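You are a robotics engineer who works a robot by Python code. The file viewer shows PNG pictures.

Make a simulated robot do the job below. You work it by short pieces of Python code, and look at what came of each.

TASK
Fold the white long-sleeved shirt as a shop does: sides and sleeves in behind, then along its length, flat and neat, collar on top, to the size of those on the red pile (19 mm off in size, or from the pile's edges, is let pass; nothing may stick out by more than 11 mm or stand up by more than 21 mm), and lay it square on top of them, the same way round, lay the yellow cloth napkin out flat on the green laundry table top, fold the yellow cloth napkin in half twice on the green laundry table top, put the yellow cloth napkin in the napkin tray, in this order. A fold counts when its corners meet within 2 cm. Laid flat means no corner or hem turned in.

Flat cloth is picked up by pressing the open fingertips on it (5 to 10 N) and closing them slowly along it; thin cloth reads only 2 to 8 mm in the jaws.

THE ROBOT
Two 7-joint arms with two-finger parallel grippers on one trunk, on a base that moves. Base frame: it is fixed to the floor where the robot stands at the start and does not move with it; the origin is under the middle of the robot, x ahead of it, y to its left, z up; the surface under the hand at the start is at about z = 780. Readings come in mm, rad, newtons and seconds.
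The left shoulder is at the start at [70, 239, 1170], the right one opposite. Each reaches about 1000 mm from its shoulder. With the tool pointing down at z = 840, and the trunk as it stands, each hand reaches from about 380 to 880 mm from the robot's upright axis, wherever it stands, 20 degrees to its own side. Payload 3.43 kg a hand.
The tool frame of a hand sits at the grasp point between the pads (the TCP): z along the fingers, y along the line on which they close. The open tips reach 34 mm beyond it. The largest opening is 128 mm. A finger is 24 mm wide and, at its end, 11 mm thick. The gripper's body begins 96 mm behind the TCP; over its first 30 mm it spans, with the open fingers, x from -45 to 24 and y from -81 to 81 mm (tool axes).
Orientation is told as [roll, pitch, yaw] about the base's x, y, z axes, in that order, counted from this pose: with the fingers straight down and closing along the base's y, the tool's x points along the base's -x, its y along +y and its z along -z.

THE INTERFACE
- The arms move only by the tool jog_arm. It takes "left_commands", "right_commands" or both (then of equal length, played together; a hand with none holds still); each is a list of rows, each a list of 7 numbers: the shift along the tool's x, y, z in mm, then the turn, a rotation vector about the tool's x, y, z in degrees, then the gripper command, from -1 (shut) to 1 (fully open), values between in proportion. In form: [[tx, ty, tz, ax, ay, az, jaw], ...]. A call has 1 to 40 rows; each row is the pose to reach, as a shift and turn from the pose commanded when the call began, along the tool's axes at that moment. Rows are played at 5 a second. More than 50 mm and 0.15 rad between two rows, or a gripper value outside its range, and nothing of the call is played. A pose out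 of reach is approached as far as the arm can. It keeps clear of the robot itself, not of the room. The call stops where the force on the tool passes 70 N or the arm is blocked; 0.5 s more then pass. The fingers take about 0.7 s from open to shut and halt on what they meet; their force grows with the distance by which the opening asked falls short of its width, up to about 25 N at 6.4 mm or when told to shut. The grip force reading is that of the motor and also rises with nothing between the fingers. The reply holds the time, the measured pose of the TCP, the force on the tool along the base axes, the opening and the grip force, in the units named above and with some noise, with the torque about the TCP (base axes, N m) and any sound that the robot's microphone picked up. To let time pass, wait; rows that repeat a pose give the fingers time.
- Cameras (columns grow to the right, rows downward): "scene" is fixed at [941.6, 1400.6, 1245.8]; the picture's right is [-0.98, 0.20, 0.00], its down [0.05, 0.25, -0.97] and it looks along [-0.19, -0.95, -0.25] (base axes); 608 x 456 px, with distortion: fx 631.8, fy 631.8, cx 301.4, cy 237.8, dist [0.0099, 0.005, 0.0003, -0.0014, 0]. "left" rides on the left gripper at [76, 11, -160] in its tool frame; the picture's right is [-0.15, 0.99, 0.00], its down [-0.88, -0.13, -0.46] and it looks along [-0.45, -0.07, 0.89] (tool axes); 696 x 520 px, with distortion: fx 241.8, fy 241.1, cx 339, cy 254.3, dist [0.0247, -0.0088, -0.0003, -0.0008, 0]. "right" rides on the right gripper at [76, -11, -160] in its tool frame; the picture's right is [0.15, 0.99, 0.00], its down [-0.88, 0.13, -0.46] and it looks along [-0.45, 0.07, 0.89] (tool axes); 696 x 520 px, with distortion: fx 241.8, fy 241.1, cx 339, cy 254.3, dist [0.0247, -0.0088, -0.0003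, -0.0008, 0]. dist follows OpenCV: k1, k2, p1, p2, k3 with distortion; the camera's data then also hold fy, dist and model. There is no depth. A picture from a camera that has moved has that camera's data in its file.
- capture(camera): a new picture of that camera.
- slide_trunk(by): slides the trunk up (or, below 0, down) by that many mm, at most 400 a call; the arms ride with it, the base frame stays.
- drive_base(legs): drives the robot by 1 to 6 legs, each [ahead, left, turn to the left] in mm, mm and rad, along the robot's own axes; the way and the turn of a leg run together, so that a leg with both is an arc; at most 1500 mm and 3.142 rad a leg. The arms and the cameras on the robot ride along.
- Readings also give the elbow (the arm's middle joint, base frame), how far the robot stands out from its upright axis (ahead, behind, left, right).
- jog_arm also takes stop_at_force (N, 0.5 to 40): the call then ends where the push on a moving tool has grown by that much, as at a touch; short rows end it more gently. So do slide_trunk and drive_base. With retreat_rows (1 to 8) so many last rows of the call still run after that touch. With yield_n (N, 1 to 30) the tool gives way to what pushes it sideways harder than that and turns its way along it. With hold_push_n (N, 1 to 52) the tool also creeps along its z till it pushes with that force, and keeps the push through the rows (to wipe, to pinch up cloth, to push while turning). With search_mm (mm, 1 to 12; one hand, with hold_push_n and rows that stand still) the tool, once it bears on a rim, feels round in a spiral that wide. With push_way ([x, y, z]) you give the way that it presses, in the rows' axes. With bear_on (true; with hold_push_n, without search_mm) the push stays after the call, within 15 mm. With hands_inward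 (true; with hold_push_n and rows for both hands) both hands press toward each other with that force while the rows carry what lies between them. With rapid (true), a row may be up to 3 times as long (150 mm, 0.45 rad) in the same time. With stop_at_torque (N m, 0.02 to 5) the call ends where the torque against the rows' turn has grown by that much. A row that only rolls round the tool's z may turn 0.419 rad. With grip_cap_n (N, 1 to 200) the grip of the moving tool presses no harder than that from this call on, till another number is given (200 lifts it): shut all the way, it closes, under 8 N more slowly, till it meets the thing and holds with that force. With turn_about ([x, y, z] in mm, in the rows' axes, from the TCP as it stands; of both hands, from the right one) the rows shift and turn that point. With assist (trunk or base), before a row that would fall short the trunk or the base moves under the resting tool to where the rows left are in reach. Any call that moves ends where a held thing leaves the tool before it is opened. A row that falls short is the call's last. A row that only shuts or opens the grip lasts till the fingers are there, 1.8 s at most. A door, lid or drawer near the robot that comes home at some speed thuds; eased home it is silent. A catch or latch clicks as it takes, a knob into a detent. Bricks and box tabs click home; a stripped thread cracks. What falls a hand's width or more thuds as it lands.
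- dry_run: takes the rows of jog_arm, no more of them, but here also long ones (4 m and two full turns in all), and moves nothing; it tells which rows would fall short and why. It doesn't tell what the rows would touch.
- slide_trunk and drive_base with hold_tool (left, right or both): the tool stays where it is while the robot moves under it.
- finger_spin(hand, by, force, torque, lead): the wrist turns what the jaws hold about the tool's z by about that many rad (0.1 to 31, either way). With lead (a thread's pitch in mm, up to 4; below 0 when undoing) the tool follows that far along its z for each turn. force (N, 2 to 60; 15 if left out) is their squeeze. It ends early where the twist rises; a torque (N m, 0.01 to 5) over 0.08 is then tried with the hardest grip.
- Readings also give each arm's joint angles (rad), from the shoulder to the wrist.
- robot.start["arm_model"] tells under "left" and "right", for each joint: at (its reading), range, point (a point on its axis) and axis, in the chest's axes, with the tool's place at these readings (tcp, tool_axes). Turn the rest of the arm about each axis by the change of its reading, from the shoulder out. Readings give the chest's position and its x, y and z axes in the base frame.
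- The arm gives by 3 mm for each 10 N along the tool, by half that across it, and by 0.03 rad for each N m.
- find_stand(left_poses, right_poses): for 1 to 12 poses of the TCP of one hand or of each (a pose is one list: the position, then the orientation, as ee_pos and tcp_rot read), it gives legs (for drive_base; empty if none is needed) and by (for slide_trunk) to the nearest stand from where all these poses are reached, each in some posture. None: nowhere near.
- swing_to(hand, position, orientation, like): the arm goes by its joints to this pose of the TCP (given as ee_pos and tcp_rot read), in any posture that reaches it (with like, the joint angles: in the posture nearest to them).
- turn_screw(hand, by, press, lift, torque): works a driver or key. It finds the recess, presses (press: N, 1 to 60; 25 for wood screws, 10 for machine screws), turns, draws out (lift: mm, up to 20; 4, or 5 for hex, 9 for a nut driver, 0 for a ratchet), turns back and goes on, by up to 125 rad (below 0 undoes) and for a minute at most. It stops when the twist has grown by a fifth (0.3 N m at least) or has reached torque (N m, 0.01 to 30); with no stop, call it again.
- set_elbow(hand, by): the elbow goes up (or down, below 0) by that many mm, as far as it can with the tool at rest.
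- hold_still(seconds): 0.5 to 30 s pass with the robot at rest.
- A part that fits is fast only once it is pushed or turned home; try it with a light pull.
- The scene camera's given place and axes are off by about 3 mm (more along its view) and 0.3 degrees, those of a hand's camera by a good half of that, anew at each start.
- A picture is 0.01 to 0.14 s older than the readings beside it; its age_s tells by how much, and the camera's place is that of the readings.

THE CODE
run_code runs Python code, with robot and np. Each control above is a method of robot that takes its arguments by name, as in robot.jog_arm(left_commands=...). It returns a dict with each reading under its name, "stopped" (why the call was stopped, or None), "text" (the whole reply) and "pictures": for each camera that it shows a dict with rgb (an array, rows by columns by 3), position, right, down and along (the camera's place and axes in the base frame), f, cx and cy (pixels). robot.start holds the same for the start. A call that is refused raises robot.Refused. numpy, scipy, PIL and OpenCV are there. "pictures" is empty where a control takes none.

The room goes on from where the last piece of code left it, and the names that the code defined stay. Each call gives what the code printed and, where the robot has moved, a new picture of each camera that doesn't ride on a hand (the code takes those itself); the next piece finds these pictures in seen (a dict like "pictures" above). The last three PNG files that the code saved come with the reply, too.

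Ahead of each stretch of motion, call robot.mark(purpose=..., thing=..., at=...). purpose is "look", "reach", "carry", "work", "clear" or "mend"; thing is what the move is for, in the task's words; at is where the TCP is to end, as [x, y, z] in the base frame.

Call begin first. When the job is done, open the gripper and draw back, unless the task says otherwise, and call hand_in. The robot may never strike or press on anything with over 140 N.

Request:
begin()

```text
The code runs in /workdir/runs/start0.
time_s: 0.0
left_ee_pos: [425.3, 360.1, 1098.5]
left_tcp_rot: [-0.003, 0.001, -0.001]
left_wrist_force: [0.3, -0.7, -1.0]
left_moment: [-0.03, 0.0, -0.02]
left_opening: 128.1
left_grip_force: 0.1
left_joint angles: [-0.309, 2.183, 0.482, 2.218, -1.038, 1.309, -2.321]
left_elbow: [175.9, 581.0, 1406.3]
right_ee_pos: [500.7, -145.9, 1109.2]
right_tcp_rot: [0.001, 0.001, 0.004]
right_wrist_force: [0.9, -0.5, 0.1]
right_moment: [-0.01, -0.01, -0.04]
right_opening: 128.2
right_grip_force: 0.1
right_joint angles: [1.67, 0.597, -1.185, 2.014, -1.295, 1.929, -1.66]
right_elbow: [437.9, -454.9, 1218.1]
trunk travel left (down, up): [-650.0, 290.0]
robot x, y, heading: [2.2, -1.1, 0.001]
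stands out: [549.0, 299.0, 670.0, 533.0]
chest position: [4.3, 0.0, 1169.8]
chest axes: [[1.0, 0.0, -0.0034], [0.0, 1.0, -0.0007], [0.0034, 0.0007, 1.0]]
at 0 s; pictures: scene
```

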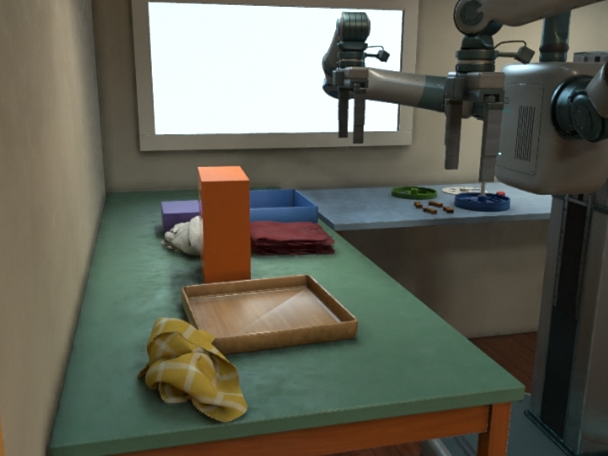

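```python
from PIL import Image
import cv2
print(robot.start.keys())
print({k:v for k,v in robot.start.items() if k not in ('pictures','text')})
P={}
for c in ['scene','left','right']:
    r=robot.capture(camera=c)
    p=r['pictures'][c]; P[c]=p
    print(c,{k:v for k,v in p.items() if k!='rgb'})
    Image.fromarray(p['rgb']).resize((p['rgb'].shape[1]*2,p['rgb'].shape[0]*2),Image.LANCZOS).save(c+'.png')
```

```text
dict_keys(['stopped', 'text', 'time_s', 'left_ee_pos', 'left_tcp_rot', 'left_wrist_force', 'left_moment', 'left_opening', 'left_grip_force', 'left_joint angles', 'left_elbow', 'right_ee_pos', 'right_tcp_rot', 'right_wrist_force', 'right_moment', 'right_opening', 'right_grip_force', 'right_joint angles', 'right_elbow', 'trunk travel left (down, up)', 'robot x, y, heading', 'stands out', 'chest position', 'chest axes', 'pictures', 'arm_model'])
{'stopped': None, 'time_s': 0.0, 'left_ee_pos': [425.3, 360.1, 1098.5], 'left_tcp_rot': [-0.003, 0.001, -0.001], 'left_wrist_force': [0.3, -0.7, -1.0], 'left_moment': [-0.03, 0.0, -0.02], 'left_opening': 128.1, 'left_grip_force': 0.1, 'left_joint angles': [-0.309, 2.183, 0.482, 2.218, -1.038, 1.309, -2.321], 'left_elbow': [175.9, 581.0, 1406.3], 'right_ee_pos': [500.7, -145.9, 1109.2], 'right_tcp_rot': [0.001, 0.001, 0.004], 'right_wrist_force': [0.9, -0.5, 0.1], 'right_moment': [-0.01, -0.01, -0.04], 'right_opening': 128.2, 'right_grip_force': 0.1, 'right_joint angles': [1.67, 0.597, -1.185, 2.014, -1.295, 1.929, -1.66], 'right_elbow': [437.9, -454.9, 1218.1], 'trunk travel left (down, up)': [-650.0, 290.0], 'robot x, y, heading': [2.2, -1.1, 0.001], 'stands out': [549.0, 299.0, 670.0, 533.0], 'chest position': [4.3, 0.0, 1169.8], 'chest axes': [[1.0, 0.0, -0.0034], [0.0, 1.0, -0.0007], [0.0034, 0.0007, 1.0]], 'arm_model':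 {'left': {'at': [-0.30962, 2.18271, 0.48241, 2.21866, -1.03847, 1.309, -2.32164], 'range': [[-1.15192, 2.96706], [-0.40143, 2.56563], [-2.56563, 2.56563], [0.03491, 2.51327], [-2.86234, 2.86234], [-2.00713, 2.00713], [-3.00197, 3.00197]], 'point': [[66.0, 162.4, 0.7], [66.0, 238.6, 0.8], [88.3, 343.7, 71.2], [171.6, 580.4, 238.8], [266.1, 520.3, 227.4], [417.2, 358.7, 168.9], [417.5, 358.7, 113.9]], 'axis': [[0.0, -1.0, -0.0007], [0.9535, 0.0002, -0.3015], [-0.1732, -0.8181, -0.5483], [0.2236, 0.5095, -0.8309], [-0.6603, 0.7062, 0.2554], [0.7312, 0.6821, 0.0043], [-0.0056, -0.0003, 1.0]], 'slides': [False, False, False, False, False, False, False], 'tcp': [418.5, 358.7, -67.1], 'tool_axes': [[-1.0, 0.0002, -0.0056], [0.0002, 1.0, 0.0003], [0.0056, 0.0003, -1.0]]}, 'right': {'at': [1.6708, 0.59673, -1.1849, 2.01324, -1.29469, 1.92789, -1.66016], 'range': [[-1.15192, 2.96706], [-0.40143, 2.56563], [-2.56563, 2.56563], [0.03491, 2.51327], [-2.86234, 2.86234], [-2.00713, 2.00713], [-3.00197, 3.00197]], 'point': [[66.1, -164.2, 0.5], [66.1, -240.3, 0.4], [171.8, -312.5, 11.3], [434.2, -456.0, 50.8], [473.8, -361.4, 97.1], [492.2, -147.9, 177.5], [492.5, -147.8, 122.5]], 'axis': [[0.0, -1.0, -0.0007], [0.1033, 0.0007, -0.9947], [0.8228, -0.5619, 0.085], [-0.306, -0.312, 0.8994], [0.0804, 0.9329, 0.351], [-0.9961, 0.0879, -0.0052], [0.0053, 0.001, -1.0]], 'slides': [False, False, False, False, False, False, False], 'tcp': [493.5, -147.6, -58.5], 'tool_axes': [[-1.0, -0.0013, -0.0054], [-0.0013, 1.0, 0.001], [0.0053, 0.001, -1.0]]}}}
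scene {'position': array([ 941.6, 1400.6, 1245.8]), 'right': array([-0.9804,  0.1968,  0.    ]), 'down': array([ 0.0494,  0.246 , -0.968 ]), 'along': array([-0.1905, -0.9491, -0.251 ]), 'f': 631.8, 'cx': 301.4, 'cy': 237.8, 'fy': 631.8, 'dist': array([ 0.0099,  0.005 ,  0.0003, -0.0014,  0.    ]), 'model': 'radial', 'age_s': 0.106}
left {'position': array([ 349.8,  371.9, 1260.9]), 'right': array([ 0.148 ,  0.989 , -0.0014]), 'down': array([ 0.881 , -0.1312,  0.4546]), 'along': array([ 0.4494, -0.0685, -0.8907]), 'f': 241.8, 'cx': 339.0, 'cy': 254.3, 'fy': 241.1, 'dist': array([ 0.0247, -0.0088, -0.0003, -0.0008,  0.    ]), 'model': 'radial', 'age_s': 0.11}
right {'position': array([ 425. , -156.5, 1265.7]), 'right': array([-1.483e-01,  9.889e-01, -3.000e-04]), 'down': array([0.8805, 0.1322, 0.4553]), 'along': array([ 0.4504,  0.0672, -0.8903]), 'f': 241.8, 'cx': 339.0, 'cy': 254.3, 'fy': 241.1, 'dist': array([ 0.0247, -0.0088, -0.0003, -0.0008,  0.    ]), 'model': 'radial', 'age_s': 0.106}
at 0 s; pictures: scene.png, left.png, right.png
```

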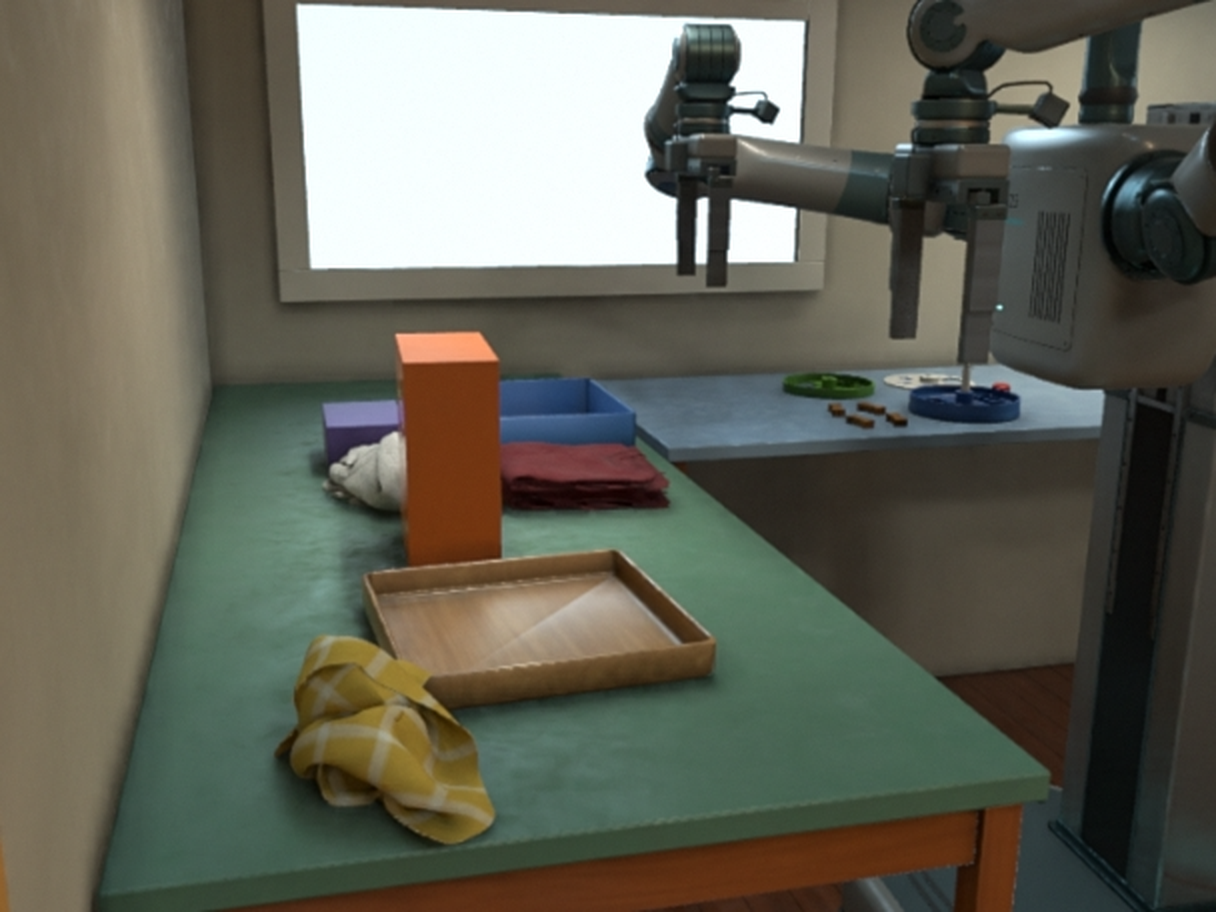

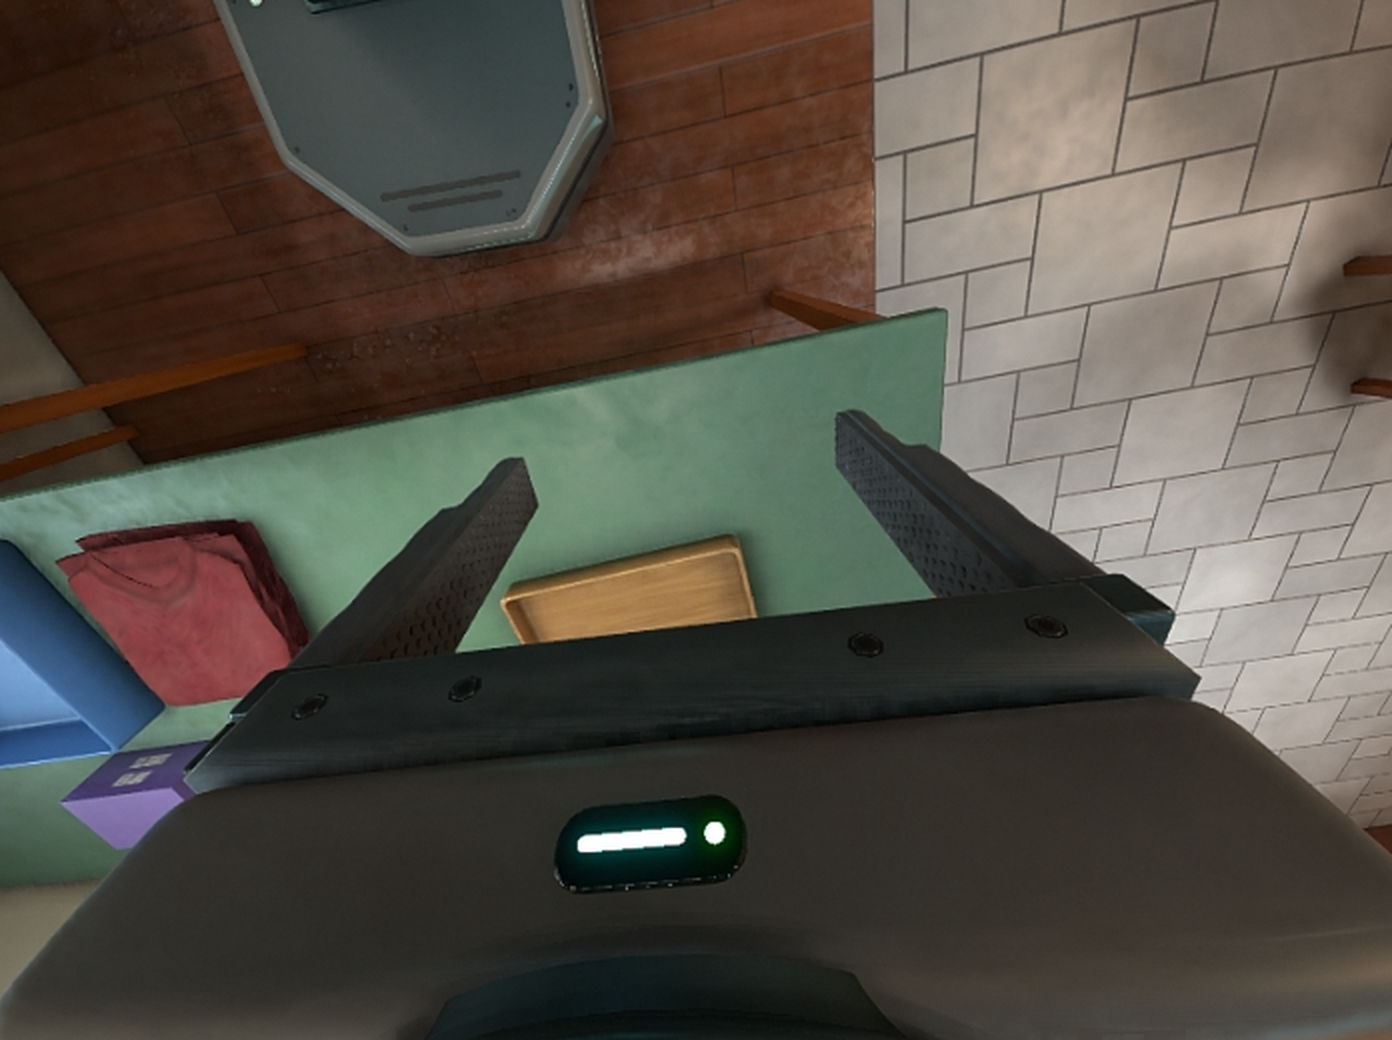

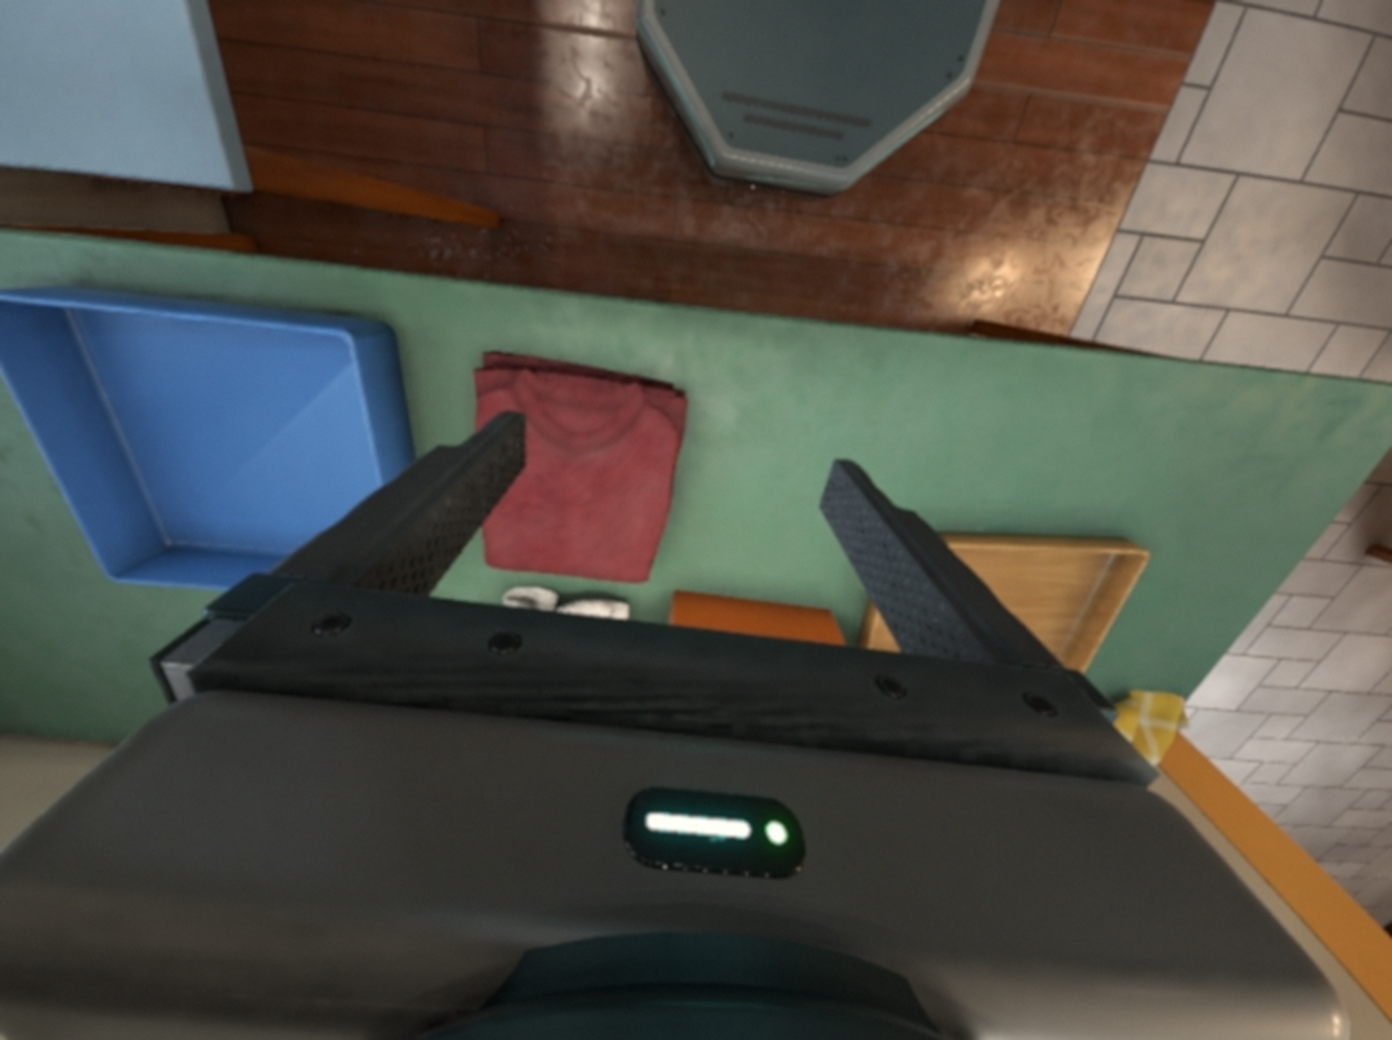

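```python
from scipy.spatial.transform import Rotation as Rot
from PIL import ImageDraw
def proj(p,X):
    X=np.asarray(X,float); d=X-p['position']
    z=d@p['along']; x=d@p['right']/z; y=d@p['down']/z
    k1,k2,p1,p2,k3=p['dist']; r2=x*x+y*y
    f=1+k1*r2+k2*r2*r2+k3*r2**3
    xd=x*f+2*p1*x*y+p2*(r2+2*x*x); yd=y*f+p1*(r2+2*y*y)+2*p2*x*y
    u=p['f']*xd+p['cx']; v=p['fy']*yd+p['cy']
    bad=(z<=0)|(r2>4.5)
    return np.stack([np.where(bad,-1e4,u),np.where(bad,-1e4,v)],-1)
def ray(p,u,v):
    K=np.array([[p['f'],0,p['cx']],[0,p['fy'],p['cy']],[0,0,1]])
    q=cv2.undistortPointsIter(np.array([[[u,v]]],float),K,np.array(p['dist']),None,None,(3,50,1e-9))[0,0]
    d=p['along']+q[0]*p['right']+q[1]*p['down']
    return d/np.linalg.norm(d)
def onz(p,u,v,z=780):
    d=ray(p,u,v); t=(z-p['position'][2])/d[2]
    return np.round(p['position']+t*d,1)
def tri(*obs):
    A=np.zeros((3,3));b=np.zeros(3)
    for p,u,v in obs:
        d=ray(p,u,v);M=np.eye(3)-np.outer(d,d);A+=M;b+=M@p['position']
    X=np.linalg.solve(A,b)
    return np.round(X,1),[np.round(proj(p,X)-[u,v],1) for p,u,v in obs]
def ortho(p,x0,x1,y0,y1,z=780,s=1.0,grid=100,name=None):
    # image up = +x, image left=+y (as robot sees it)
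    xs=np.arange(x1,x0,-1/s); ys=np.arange(y1,y0,-1/s)
    Y,X=np.meshgrid(ys,xs)
    uv=proj(p,np.stack([X,Y,np.full_like(X,z)],-1)).astype(np.float32)
    im=cv2.remap(p['rgb'],uv[...,0],uv[...,1],cv2.INTER_CUBIC)
    im=Image.fromarray(im)
    if grid:
        d=ImageDraw.Draw(im,'RGBA')
        for x in range(int(np.ceil(x0/grid)*grid),int(x1),grid):
            d.line([(0,(x1-x)*s),(im.size[0],(x1-x)*s)],fill=(0,255,255,70)); d.text((2,(x1-x)*s),str(x),fill=(255,255,0))
        for y in range(int(np.ceil(y0/grid)*grid),int(y1),grid):
            d.line([((y1-y)*s,0),((y1-y)*s,im.size[1])],fill=(0,255,255,70)); d.text(((y1-y)*s+2,2),str(y),fill=(255,255,0))
    if name: im.save(name)
    return im
for c in P: ortho(P[c],200,1300,-1200,800,s=0.7,name='o_'+c+'.png')
```

```text
at 0 s; pictures: o_scene.png, o_left.png, o_right.png
```

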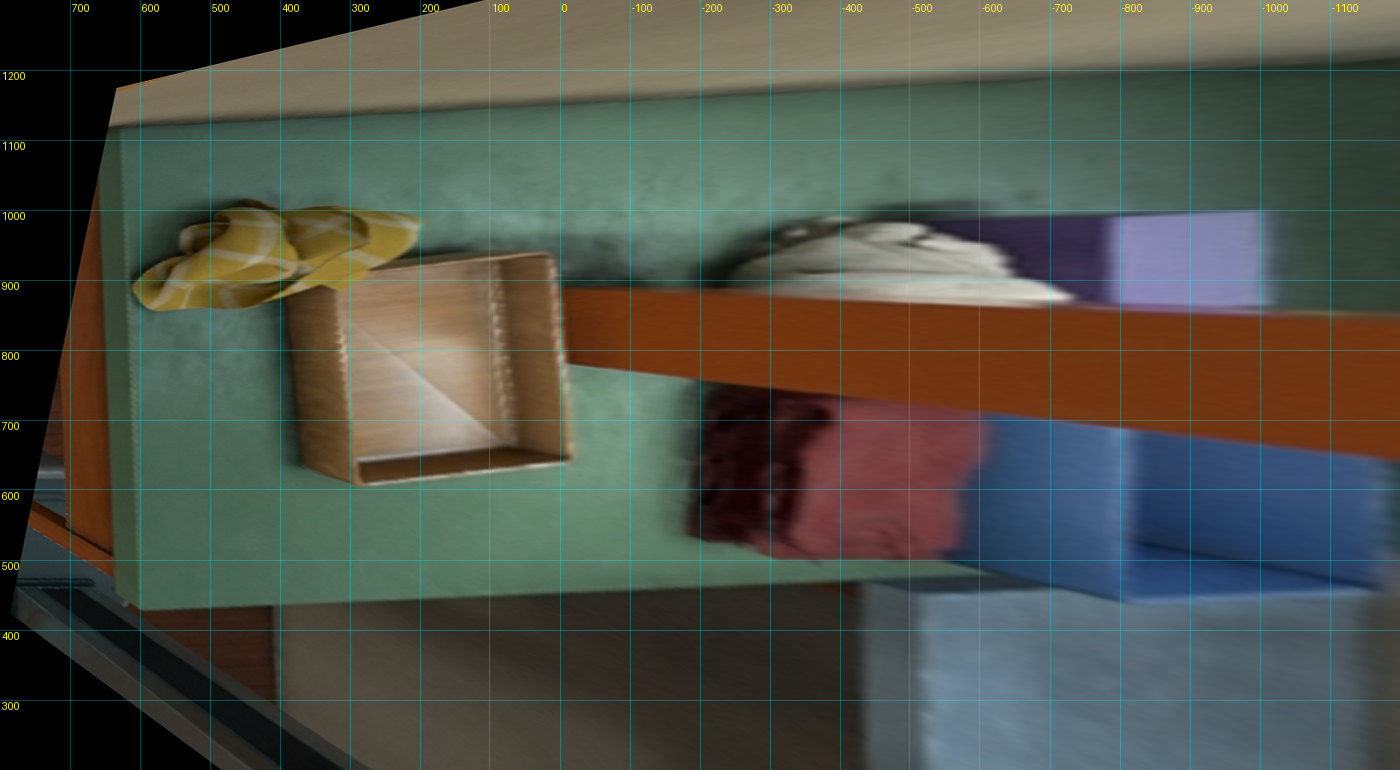

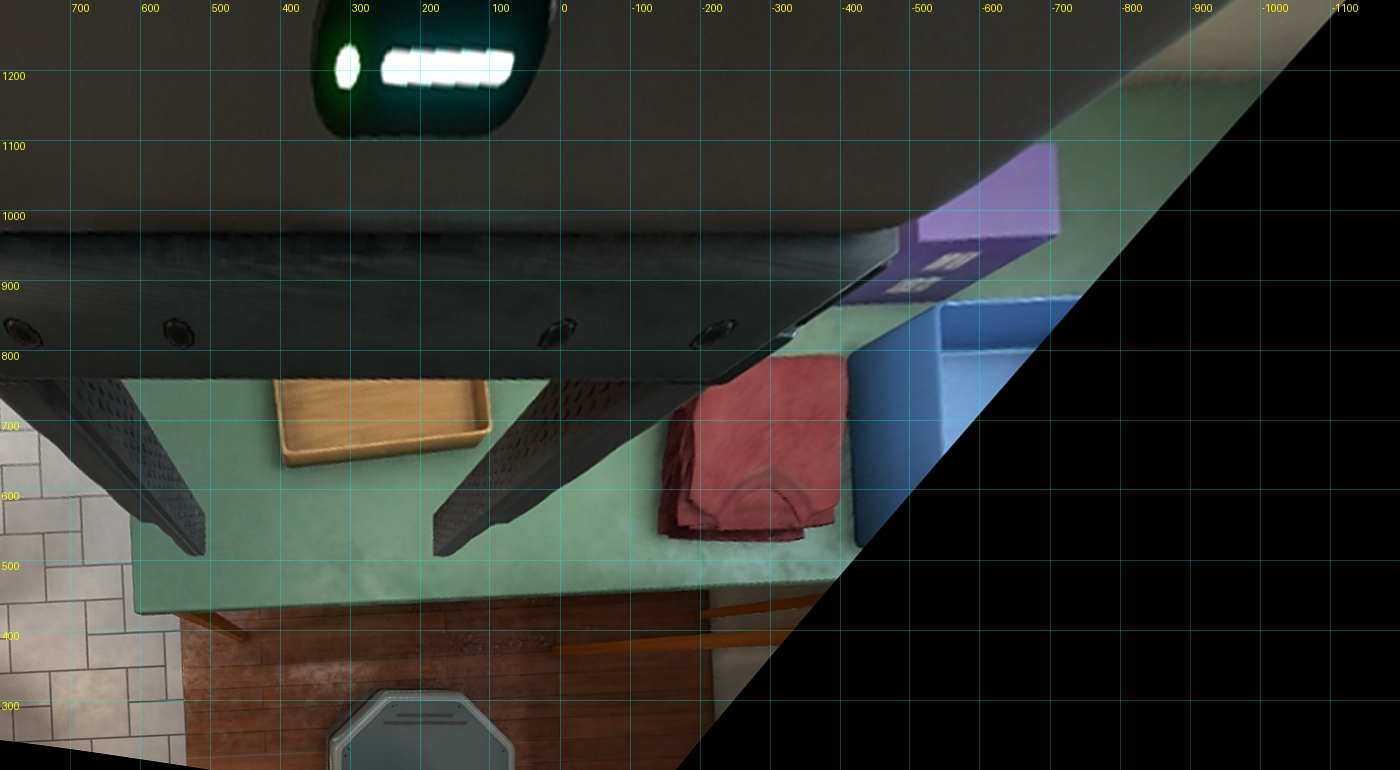

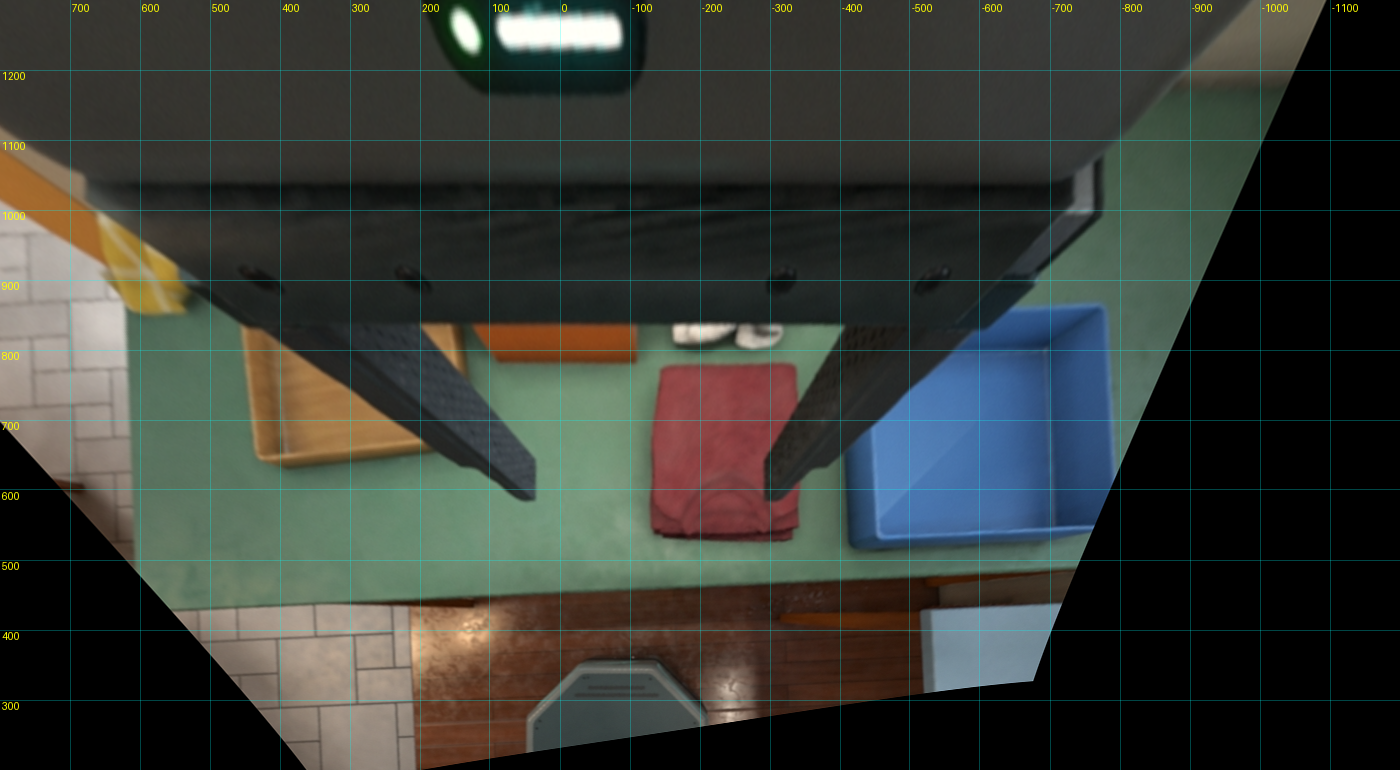

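```python
import time
def onplane(p,u,v,ax,val):
    d=ray(p,u,v); t=(val-p['position'][ax])/d[ax]
    return np.round(p['position']+t*d,1)
S=P['scene'];L=P['left'];R=P['right']
def h(u,v): return ((u-0.5)/2,(v-0.5)/2)
for q in [(402,362),(498,361)]: print('box top',onplane(S,*h(*q),1,85))
for q in [(396,334),(481,332)]: print('box top far',onz(S,*h(*q),z=onplane(S,*h(402,362),1,85)[2]))
print('table corners',[onz(S,*h(*q)) for q in [(1048,772),(100,893),(213,385),(560,375)]])
print('tray rim',tri((S,*h(714,640)),(L,*h(735,537))), tri((S,*h(613,549)),(L,*h(502,599))),tri((S,*h(714,640)),(R,*h(1147,547))))
def crop(p,u0,u1,v0,v1,k=4,name=None,gain=1.0):
    a=np.clip(p['rgb'][v0:v1,u0:u1].astype(float)*gain,0,255).astype(np.uint8)
    im=Image.fromarray(a).resize(((u1-u0)*k,(v1-v0)*k),Image.BICUBIC)
    d=ImageDraw.Draw(im,'RGBA'); st=20 if (u1-u0)<300 else 50
    for u in range((u0//st+1)*st,u1,st): d.line([((u-u0+.5)*k,0),((u-u0+.5)*k,8)],fill=(0,255,255,255)); d.text(((u-u0+.5)*k+2,8),str(u),fill=(0,255,255))
    for v in range((v0//st+1)*st,v1,st): d.line([(0,(v-v0+.5)*k),(8,(v-v0+.5)*k)],fill=(0,255,255,255)); d.text((10,(v-v0+.5)*k-5),str(v),fill=(0,255,255))
    if name: im.save(name)
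    return im
crop(S,130,370,150,430,k=4,name='a.png',gain=1.4)
crop(R,220,440,160,330,k=6,name='b.png')
crop(L,0,180,240,440,k=6,name='c.png')
```

```text
box top [ 890.5   85.  1031.1]
box top [ 790.7   85.  1028.9]
box top far [ 888.2 -122.6 1031.1]
box top far [ 786.9 -120.  1031.1]
table corners [array([430.5, 598.2, 780. ]), array([1117. ,  625.9,  780. ]), array([ 1219.2, -1239. ,   780. ]), array([  509.8, -1217.5,   780. ])]
tray rim (array([627.9, 387.9, 815.3]), [array([5.2, 3.2]), array([-1.5,  4.7])]) (array([667. , 116.9, 817.3]), [array([2.7, 2.7]), array([-1.3,  3.6])]) (array([628.7, 378.7, 817.2]), [array([3.4, 0.3]), array([-2.3,  2.3])])
at 0 s; pictures: a.png, b.png, c.png
```

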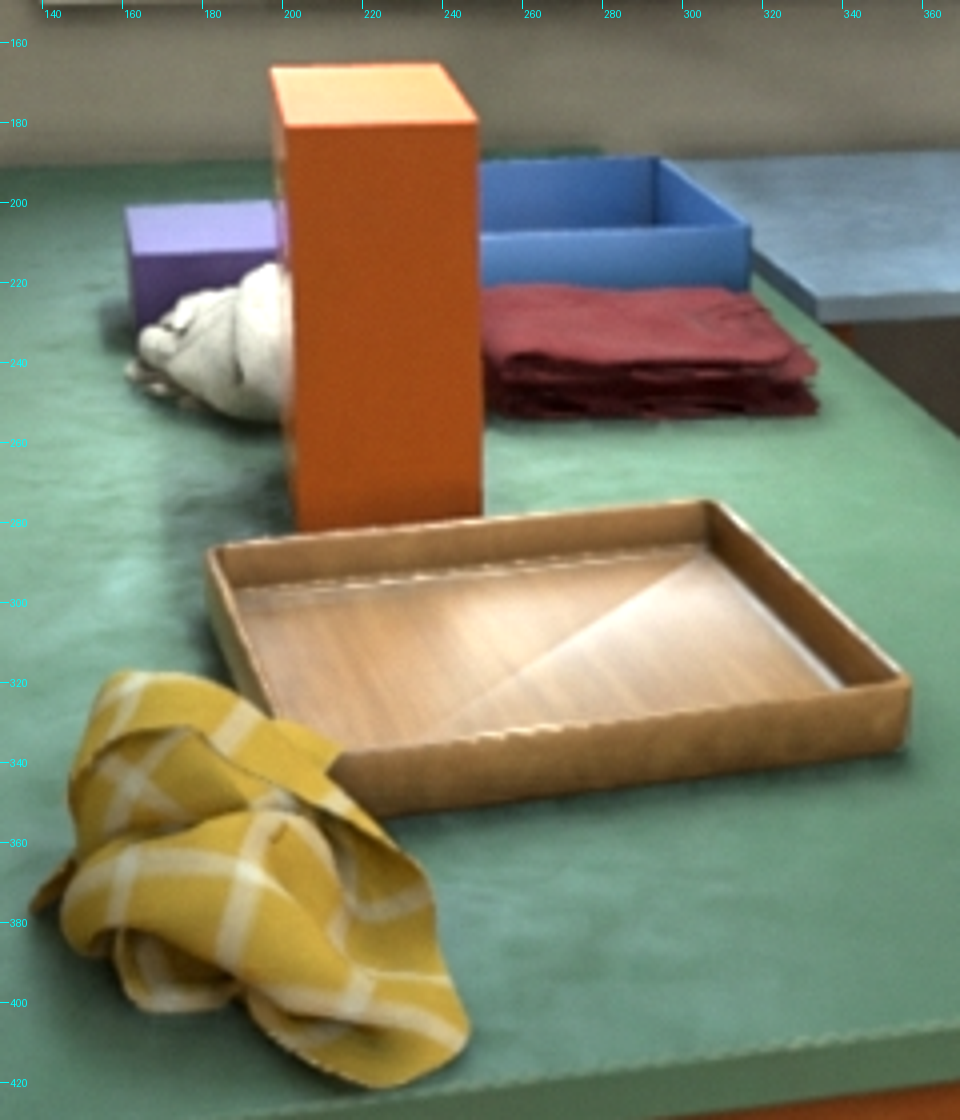

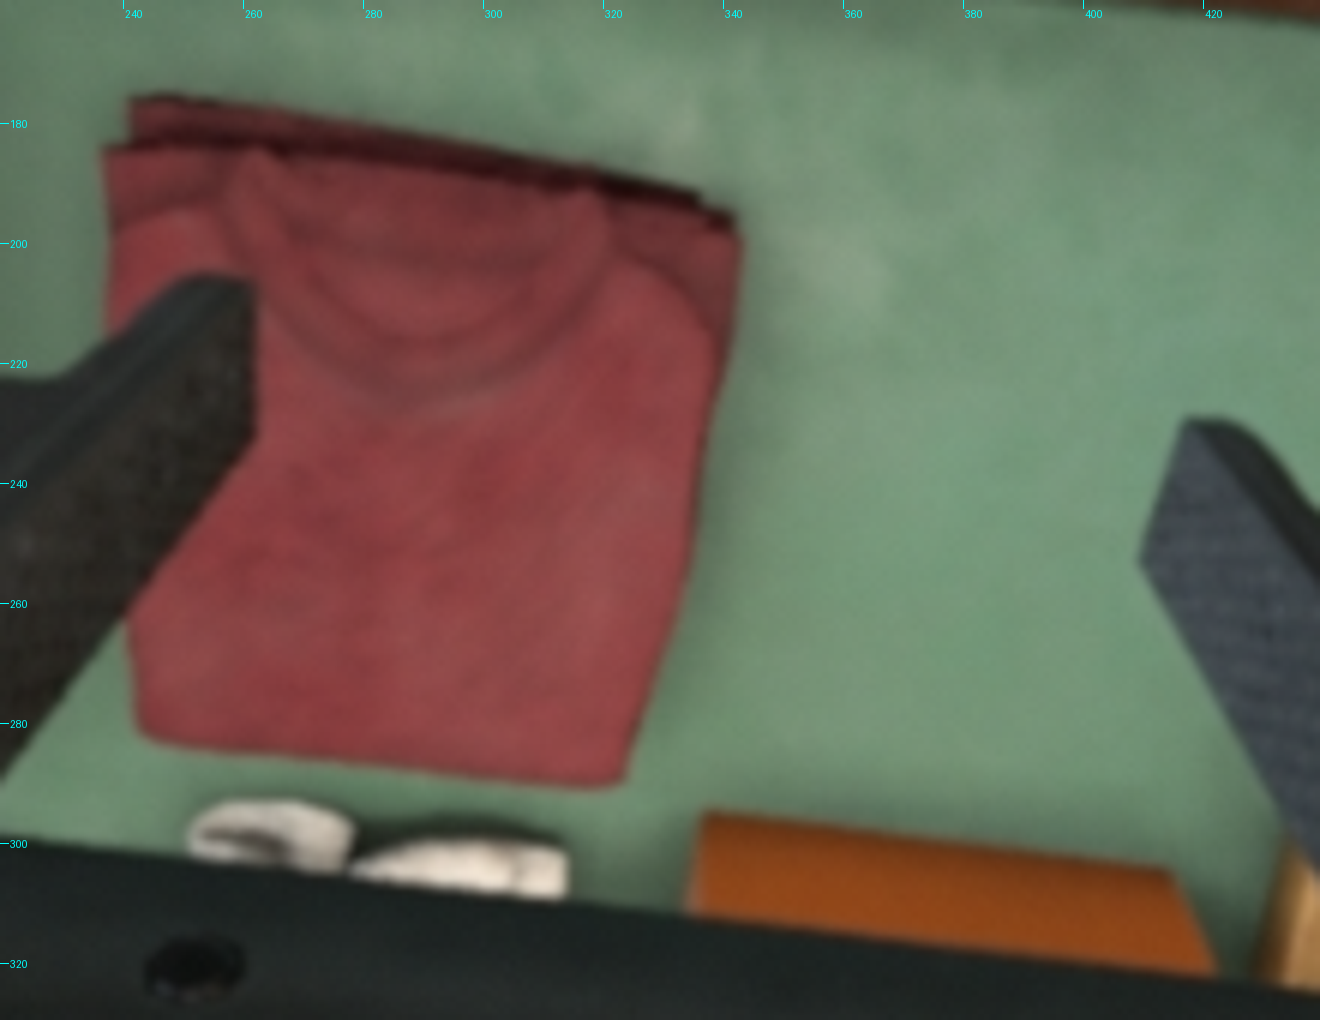

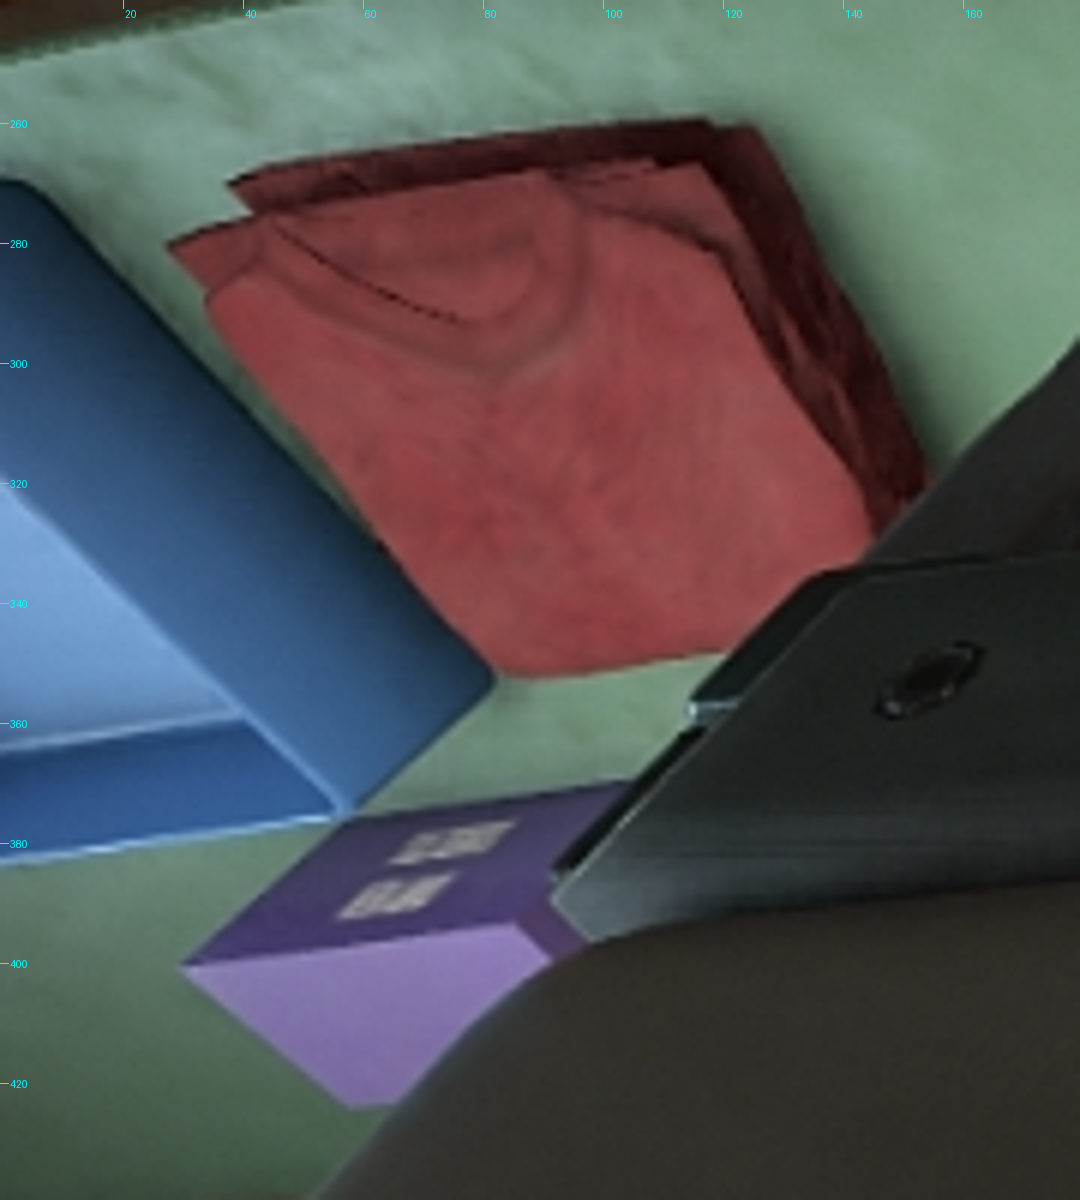

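```python
from scipy.spatial.transform import Slerp
from scipy.interpolate import PchipInterpolator
R0=np.diag([-1.,1,-1])
ST={'r':robot.start}
JAW={'left':128.,'right':128.}
def rpy(r=0,p=0,y=0): return Rot.from_euler('xyz',[r,p,y],degrees=True).as_matrix()@R0
def torpy(M): return Rot.from_matrix(M@R0).as_euler('xyz')
def pose(hd):
    r=ST['r']; return np.array(r[hd+'_ee_pos'],float), Rot.from_euler('xyz',r[hd+'_tcp_rot']).as_matrix()@R0
def tip(hd):
    p,M=pose(hd); return np.round(p+34*M[:,2],1)
def upd(r,show=True):
    if 'left_ee_pos' in r: ST['r']=r
    if show: stat(r)
    return r
def stat(r=None):
    r=r or ST['r']
    print('t',r.get('time_s'),'stopped:',r.get('stopped'),'base',r.get('robot x, y, heading'),'chestz',r.get('chest position',[0,0,0])[2])
    for hd in ('left','right'):
        print(' ',hd,r[hd+'_ee_pos'],np.round(np.degrees(r[hd+'_tcp_rot']),1).tolist(),'F',r[hd+'_wrist_force'],'open',r[hd+'_opening'],'gf',r[hd+'_grip_force'],'elb',r[hd+'_elbow'])
    for ln in r['text'].split('\n'):
        k=ln.split(':')[0]
        if k not in ('time_s','trunk travel left (down, up)','robot x, y, heading','stands out','chest position','chest axes') and not k.startswith(('left_','right_')) and ln.strip(): print('  >',ln)
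def W(p=None,M=None,j=None): return (None if p is None else np.array(p,float),M,j)
def build(paths,step=40,rstep=0.125,n=None,ease=True):
    # paths: {hand:[W,...]} same number of waypoints; smooth path through them
    full={}
    for hd,ws in paths.items():
        p,M=pose(hd); j=JAW[hd]; ps=[p];Ms=[M];js=[j]
        for w in ws:
            p=p if w[0] is None else w[0]; M=M if w[1] is None else w[1]; j=j if w[2] is None else w[2]
            ps.append(p);Ms.append(M);js.append(j)
        full[hd]=(np.array(ps),Rot.from_matrix(np.array(Ms)),np.array(js,float))
    K=len(ws); dur=np.full(K,0.3)
    for hd,(ps,Rs,js) in full.items():
        dur=np.maximum(dur,np.linalg.norm(np.diff(ps,axis=0),axis=1)/step)
        dur=np.maximum(dur,(Rs[:-1].inv()*Rs[1:]).magnitude()/rstep)
        dur=np.maximum(dur,np.abs(np.diff(js))/40)
    T=np.r_[0,np.cumsum(dur)]
    N=n or max(1,int(np.ceil(T[-1]+(1 if ease and T[-1]>1 else 0))))
    while True:
        s=np.arange(1,N+1)/N
        if ease and N>=4:
            a=min(0.3,1.5/N); vm=1/(1-a)
            s=np.where(s<a,vm*s*s/(2*a),np.where(s>1-a,1-vm*(1-s)**2/(2*a),vm*(s-a/2)))
        t=np.clip(s*T[-1],0,T[-1]); out={}; ok=True
        for hd,(ps,Rs,js) in full.items():
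            pp=PchipInterpolator(T,ps)(t); rr=Slerp(T,Rs)(t); jj=np.interp(t,T,js)
            out[hd]=(pp,rr,jj)
            if np.linalg.norm(np.diff(np.vstack([ps[:1],pp]),axis=0),axis=1).max()>49: ok=False
            ra=Rot.concatenate([Rs[:1],rr])
            if (ra[:-1].inv()*ra[1:]).magnitude().max()>0.147: ok=False
        if ok: return out
        N+=1
def torows(hd,pp,rr,jj,ref=None):
    p,M=ref or pose(hd)
    d=(pp-p)@M; rv=(Rot.from_matrix(M).inv()*rr).as_rotvec(degrees=True)
    return np.c_[d,rv,np.clip(jj/64-1,-1,1)].tolist()
def go(left=None,right=None,step=40,rstep=0.125,n=None,ease=True,dry=False,show=True,**kw):
    paths={k:(v if isinstance(v,list) else [v]) for k,v in (('left',left),('right',right)) if v is not None}
    out=build(paths,step,rstep,n,ease)
    N=len(next(iter(out.values()))[0])
    if dry:
        idx=np.unique(np.linspace(0,N-1,min(N,40)).round().astype(int))
        r=robot.dry_run(**{hd+'_commands':torows(hd,o[0][idx],o[1][idx],o[2][idx]) for hd,o in out.items()})
        print('dry',N,r['text'][:900]); return r
    ref={hd:pose(hd) for hd in out}
    for a in range(0,N,40):
        b=min(N,a+40)
        r=robot.jog_arm(**{hd+'_commands':torows(hd,o[0][a:b],o[1][a:b],o[2][a:b],ref[hd]) for hd,o in out.items()},**kw)
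        upd(r,False)
        for hd,o in out.items():
            JAW[hd]=float(o[2][b-1]); ref[hd]=(o[0][b-1],o[1][b-1].as_matrix())
        if r['stopped']: break
    if show: stat(r)
    return r
def cap(c):
    p=robot.capture(camera=c)['pictures'][c]; P[c]=p; return p
def show(c,k=2,name=None,gain=1.0):
    p=cap(c); H,Wd=p['rgb'].shape[:2]; crop(p,0,Wd,0,H,k,name or c+'.png',gain); return p
def drive(x,y,hd=None,**kw):
    x0,y0,h0=ST['r']['robot x, y, heading']; hd=h0 if hd is None else hd
    c,s=np.cos(h0),np.sin(h0); dx,dy=x-x0,y-y0; a=c*dx+s*dy; l=-s*dx+c*dy; th=hd-h0
    if abs(th)>1e-3:
        k=(th/2)/np.sin(th/2); c2,s2=np.cos(th/2),np.sin(th/2); a,l=k*(c2*a+s2*l),k*(-s2*a+c2*l)
    return upd(robot.drive_base(legs=[[a,l,th]],**kw))
S0,L0,Rr0=S,L,R
print('bin rim',tri((S,*h(635,411)),(R,*h(352,328))),tri((R,*h(110,579)),(L,*h(0,0)))[0]*0)
zb=tri((S,*h(635,411)),(R,*h(352,328)))[0][2]
print([onz(R,*h(*q),z=zb) for q in [(352,328),(0,293),(110,579)]],onz(S,*h(588,378),z=zb),onz(L,57,376,z=zb))
print('bin floor',[onz(R,*h(*q),z=785) for q in [(165,543),(70,310)]])
print('box foot',onz(R,337,294.5),onz(R,414,304.5))
print('purple',onz(L,57,375.5),onz(L,105,369), [onplane(L,*q,0,866) for q in [(30,400),(86,393)]])
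print('base front',[onz(R,*h(*q),z=z) for z in (150,250) for q in [(720,170),(835,185),(975,85)]])
print('column',onplane(S,*h(1090,500),1,-60),onplane(S,*h(1125,500),1,60))
```

```text
bin rim (array([ 520.4, -406.3,  861.6]), [array([3.3, 1.4]), array([-2.5,  6.4])]) [0. 0. 0.]
[array([ 510. , -401. ,  861.6]), array([ 523.9, -658.8,  861.6]), array([ 790.8, -672.6,  861.6])] [ 542.9 -719.9  861.6] [ 781.3 -389.   861.6]
bin floor [array([ 798. , -690.8,  785. ]), array([ 548.9, -696.3,  785. ])]
box foot [ 781.8 -108.1  780. ] [783.5  88.  780. ]
purple [ 867.4 -543.1  780. ] [ 862.1 -387.9  780. ] [array([ 866. , -537.8,  855.7]), array([ 866. , -379.2,  850.5])]
base front [array([ 263.2, -101.4,  150. ]), array([254.3, 120.6, 150. ]), array([ 76.7, 321.6, 150. ]), array([ 277.7, -106.4,  250. ]), array([269.6,  95.8, 250. ]), array([107.9, 278.7, 250. ])]
column [-12.1 -60.  793.1] [ 18.6  60.  827.7]
at 0 s; pictures: none, as the robot has not moved
```

```python
robot.mark(purpose='reach',thing='orange box (to clear room for folding)',at=[835,-10,1120])
drive(150,0,0.0)
go(right=W([835,-10,1120],rpy(0,0,-90)),dry=True)
go(right=W([835,-10,1120],rpy(0,0,-90)))
p=show('right'); 
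```

```text
t 2.2 stopped: None base [147.1, 0.3, 0.005] chestz 1169.6
  left [568.0, 363.5, 1098.9] [-0.1, 0.2, 0.1] F [0.5, -0.2, -0.2] open 128.1 gf 0.0 elb [317.0, 584.1, 1406.2]
  right [644.9, -143.0, 1107.7] [0.1, 0.2, 0.4] F [-0.1, -0.2, -0.1] open 128.2 gf 0.1 elb [580.6, -450.6, 1221.1]
dry 14 every row is in reach
t 6.3 stopped: None base [147.0, 0.3, 0.005] chestz 1170.5
  left [568.3, 363.7, 1098.6] [-0.1, 0.2, 0.1] F [-0.4, 0.0, -0.2] open 128.1 gf 0.0 elb [317.9, 582.1, 1404.6]
  right [832.2, -11.8, 1121.2] [-0.1, -0.2, -90.2] F [-0.1, 0.9, -0.2] open 128.2 gf 0.1 elb [623.2, -274.4, 1295.2]
  > right joints allow a turn about the tool's z of: [3.665, -2.443]
at 6 s; pictures: scene, right.png
```

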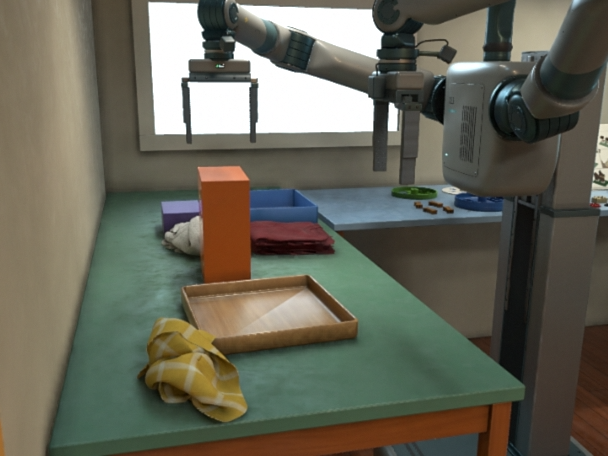

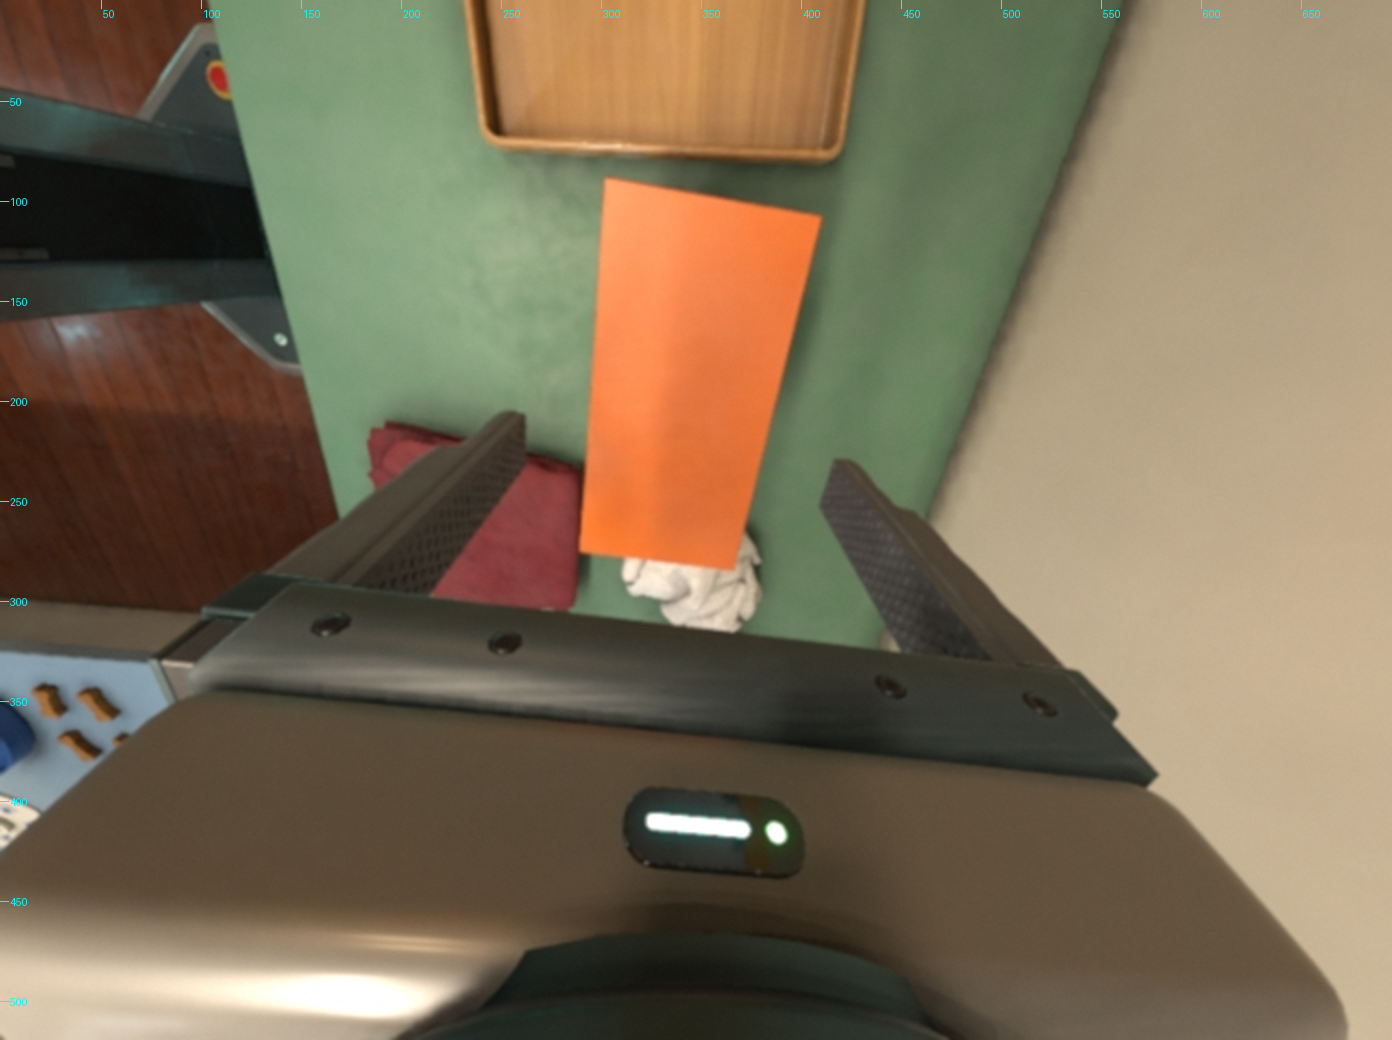

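```python
R1=P['right']
for a,b in [((605,177),(498,361)),((822,216),(402,362)),((580,552),(481,332)),((735,571),(396,334))]:
    print(tri((R1,*h(*a)),(S0,*h(*b))), onz(R1,*h(*a),z=1030))
print('tray',[onz(R1,*h(*q),z=817) for q in [(485,148),(842,162),(465,0),(866,0)]])
print('wall',[onz(R1,*h(*q)) for q in [(1115,0),(935,500)]],'edge',[onz(R1,*h(*q)) for q in [(215,20),(335,500)]])
ortho(R1,400,1200,-450,350,s=1.4,name='a.png')
```

```text
(array([ 788.4,   91.2, 1030.3]), [array([3.5, 1.1]), array([ 1.4, -0.2])]) [ 785.4   91.5 1030. ]
(array([ 885.6,   90.8, 1030.8]), [array([5.9, 1.3]), array([2.5, 0.6])]) [ 880.5   91.1 1030. ]
(array([ 787.2,  -96. , 1034.7]), [array([1.8, 0.3]), array([ 0.9, -0. ])]) [ 784.3  -99.  1030. ]
(array([ 884.3,  -98.1, 1033.2]), [array([3.8, 1.3]), array([2.1, 0.6])]) [ 880.1  -98.9 1030. ]
tray [array([662.3, 118.2, 817. ]), array([936.3, 149.6, 817. ]), array([652.2, 199.9, 817. ]), array([925.3, 239.9, 817. ])]
wall [array([1117.1,  281.2,  780. ]), array([1145.2, -134.4,  780. ])] edge [array([451.1, 172.4, 780. ]), array([ 468.5, -234.2,  780. ])]
at 6 s; pictures: a.png
```

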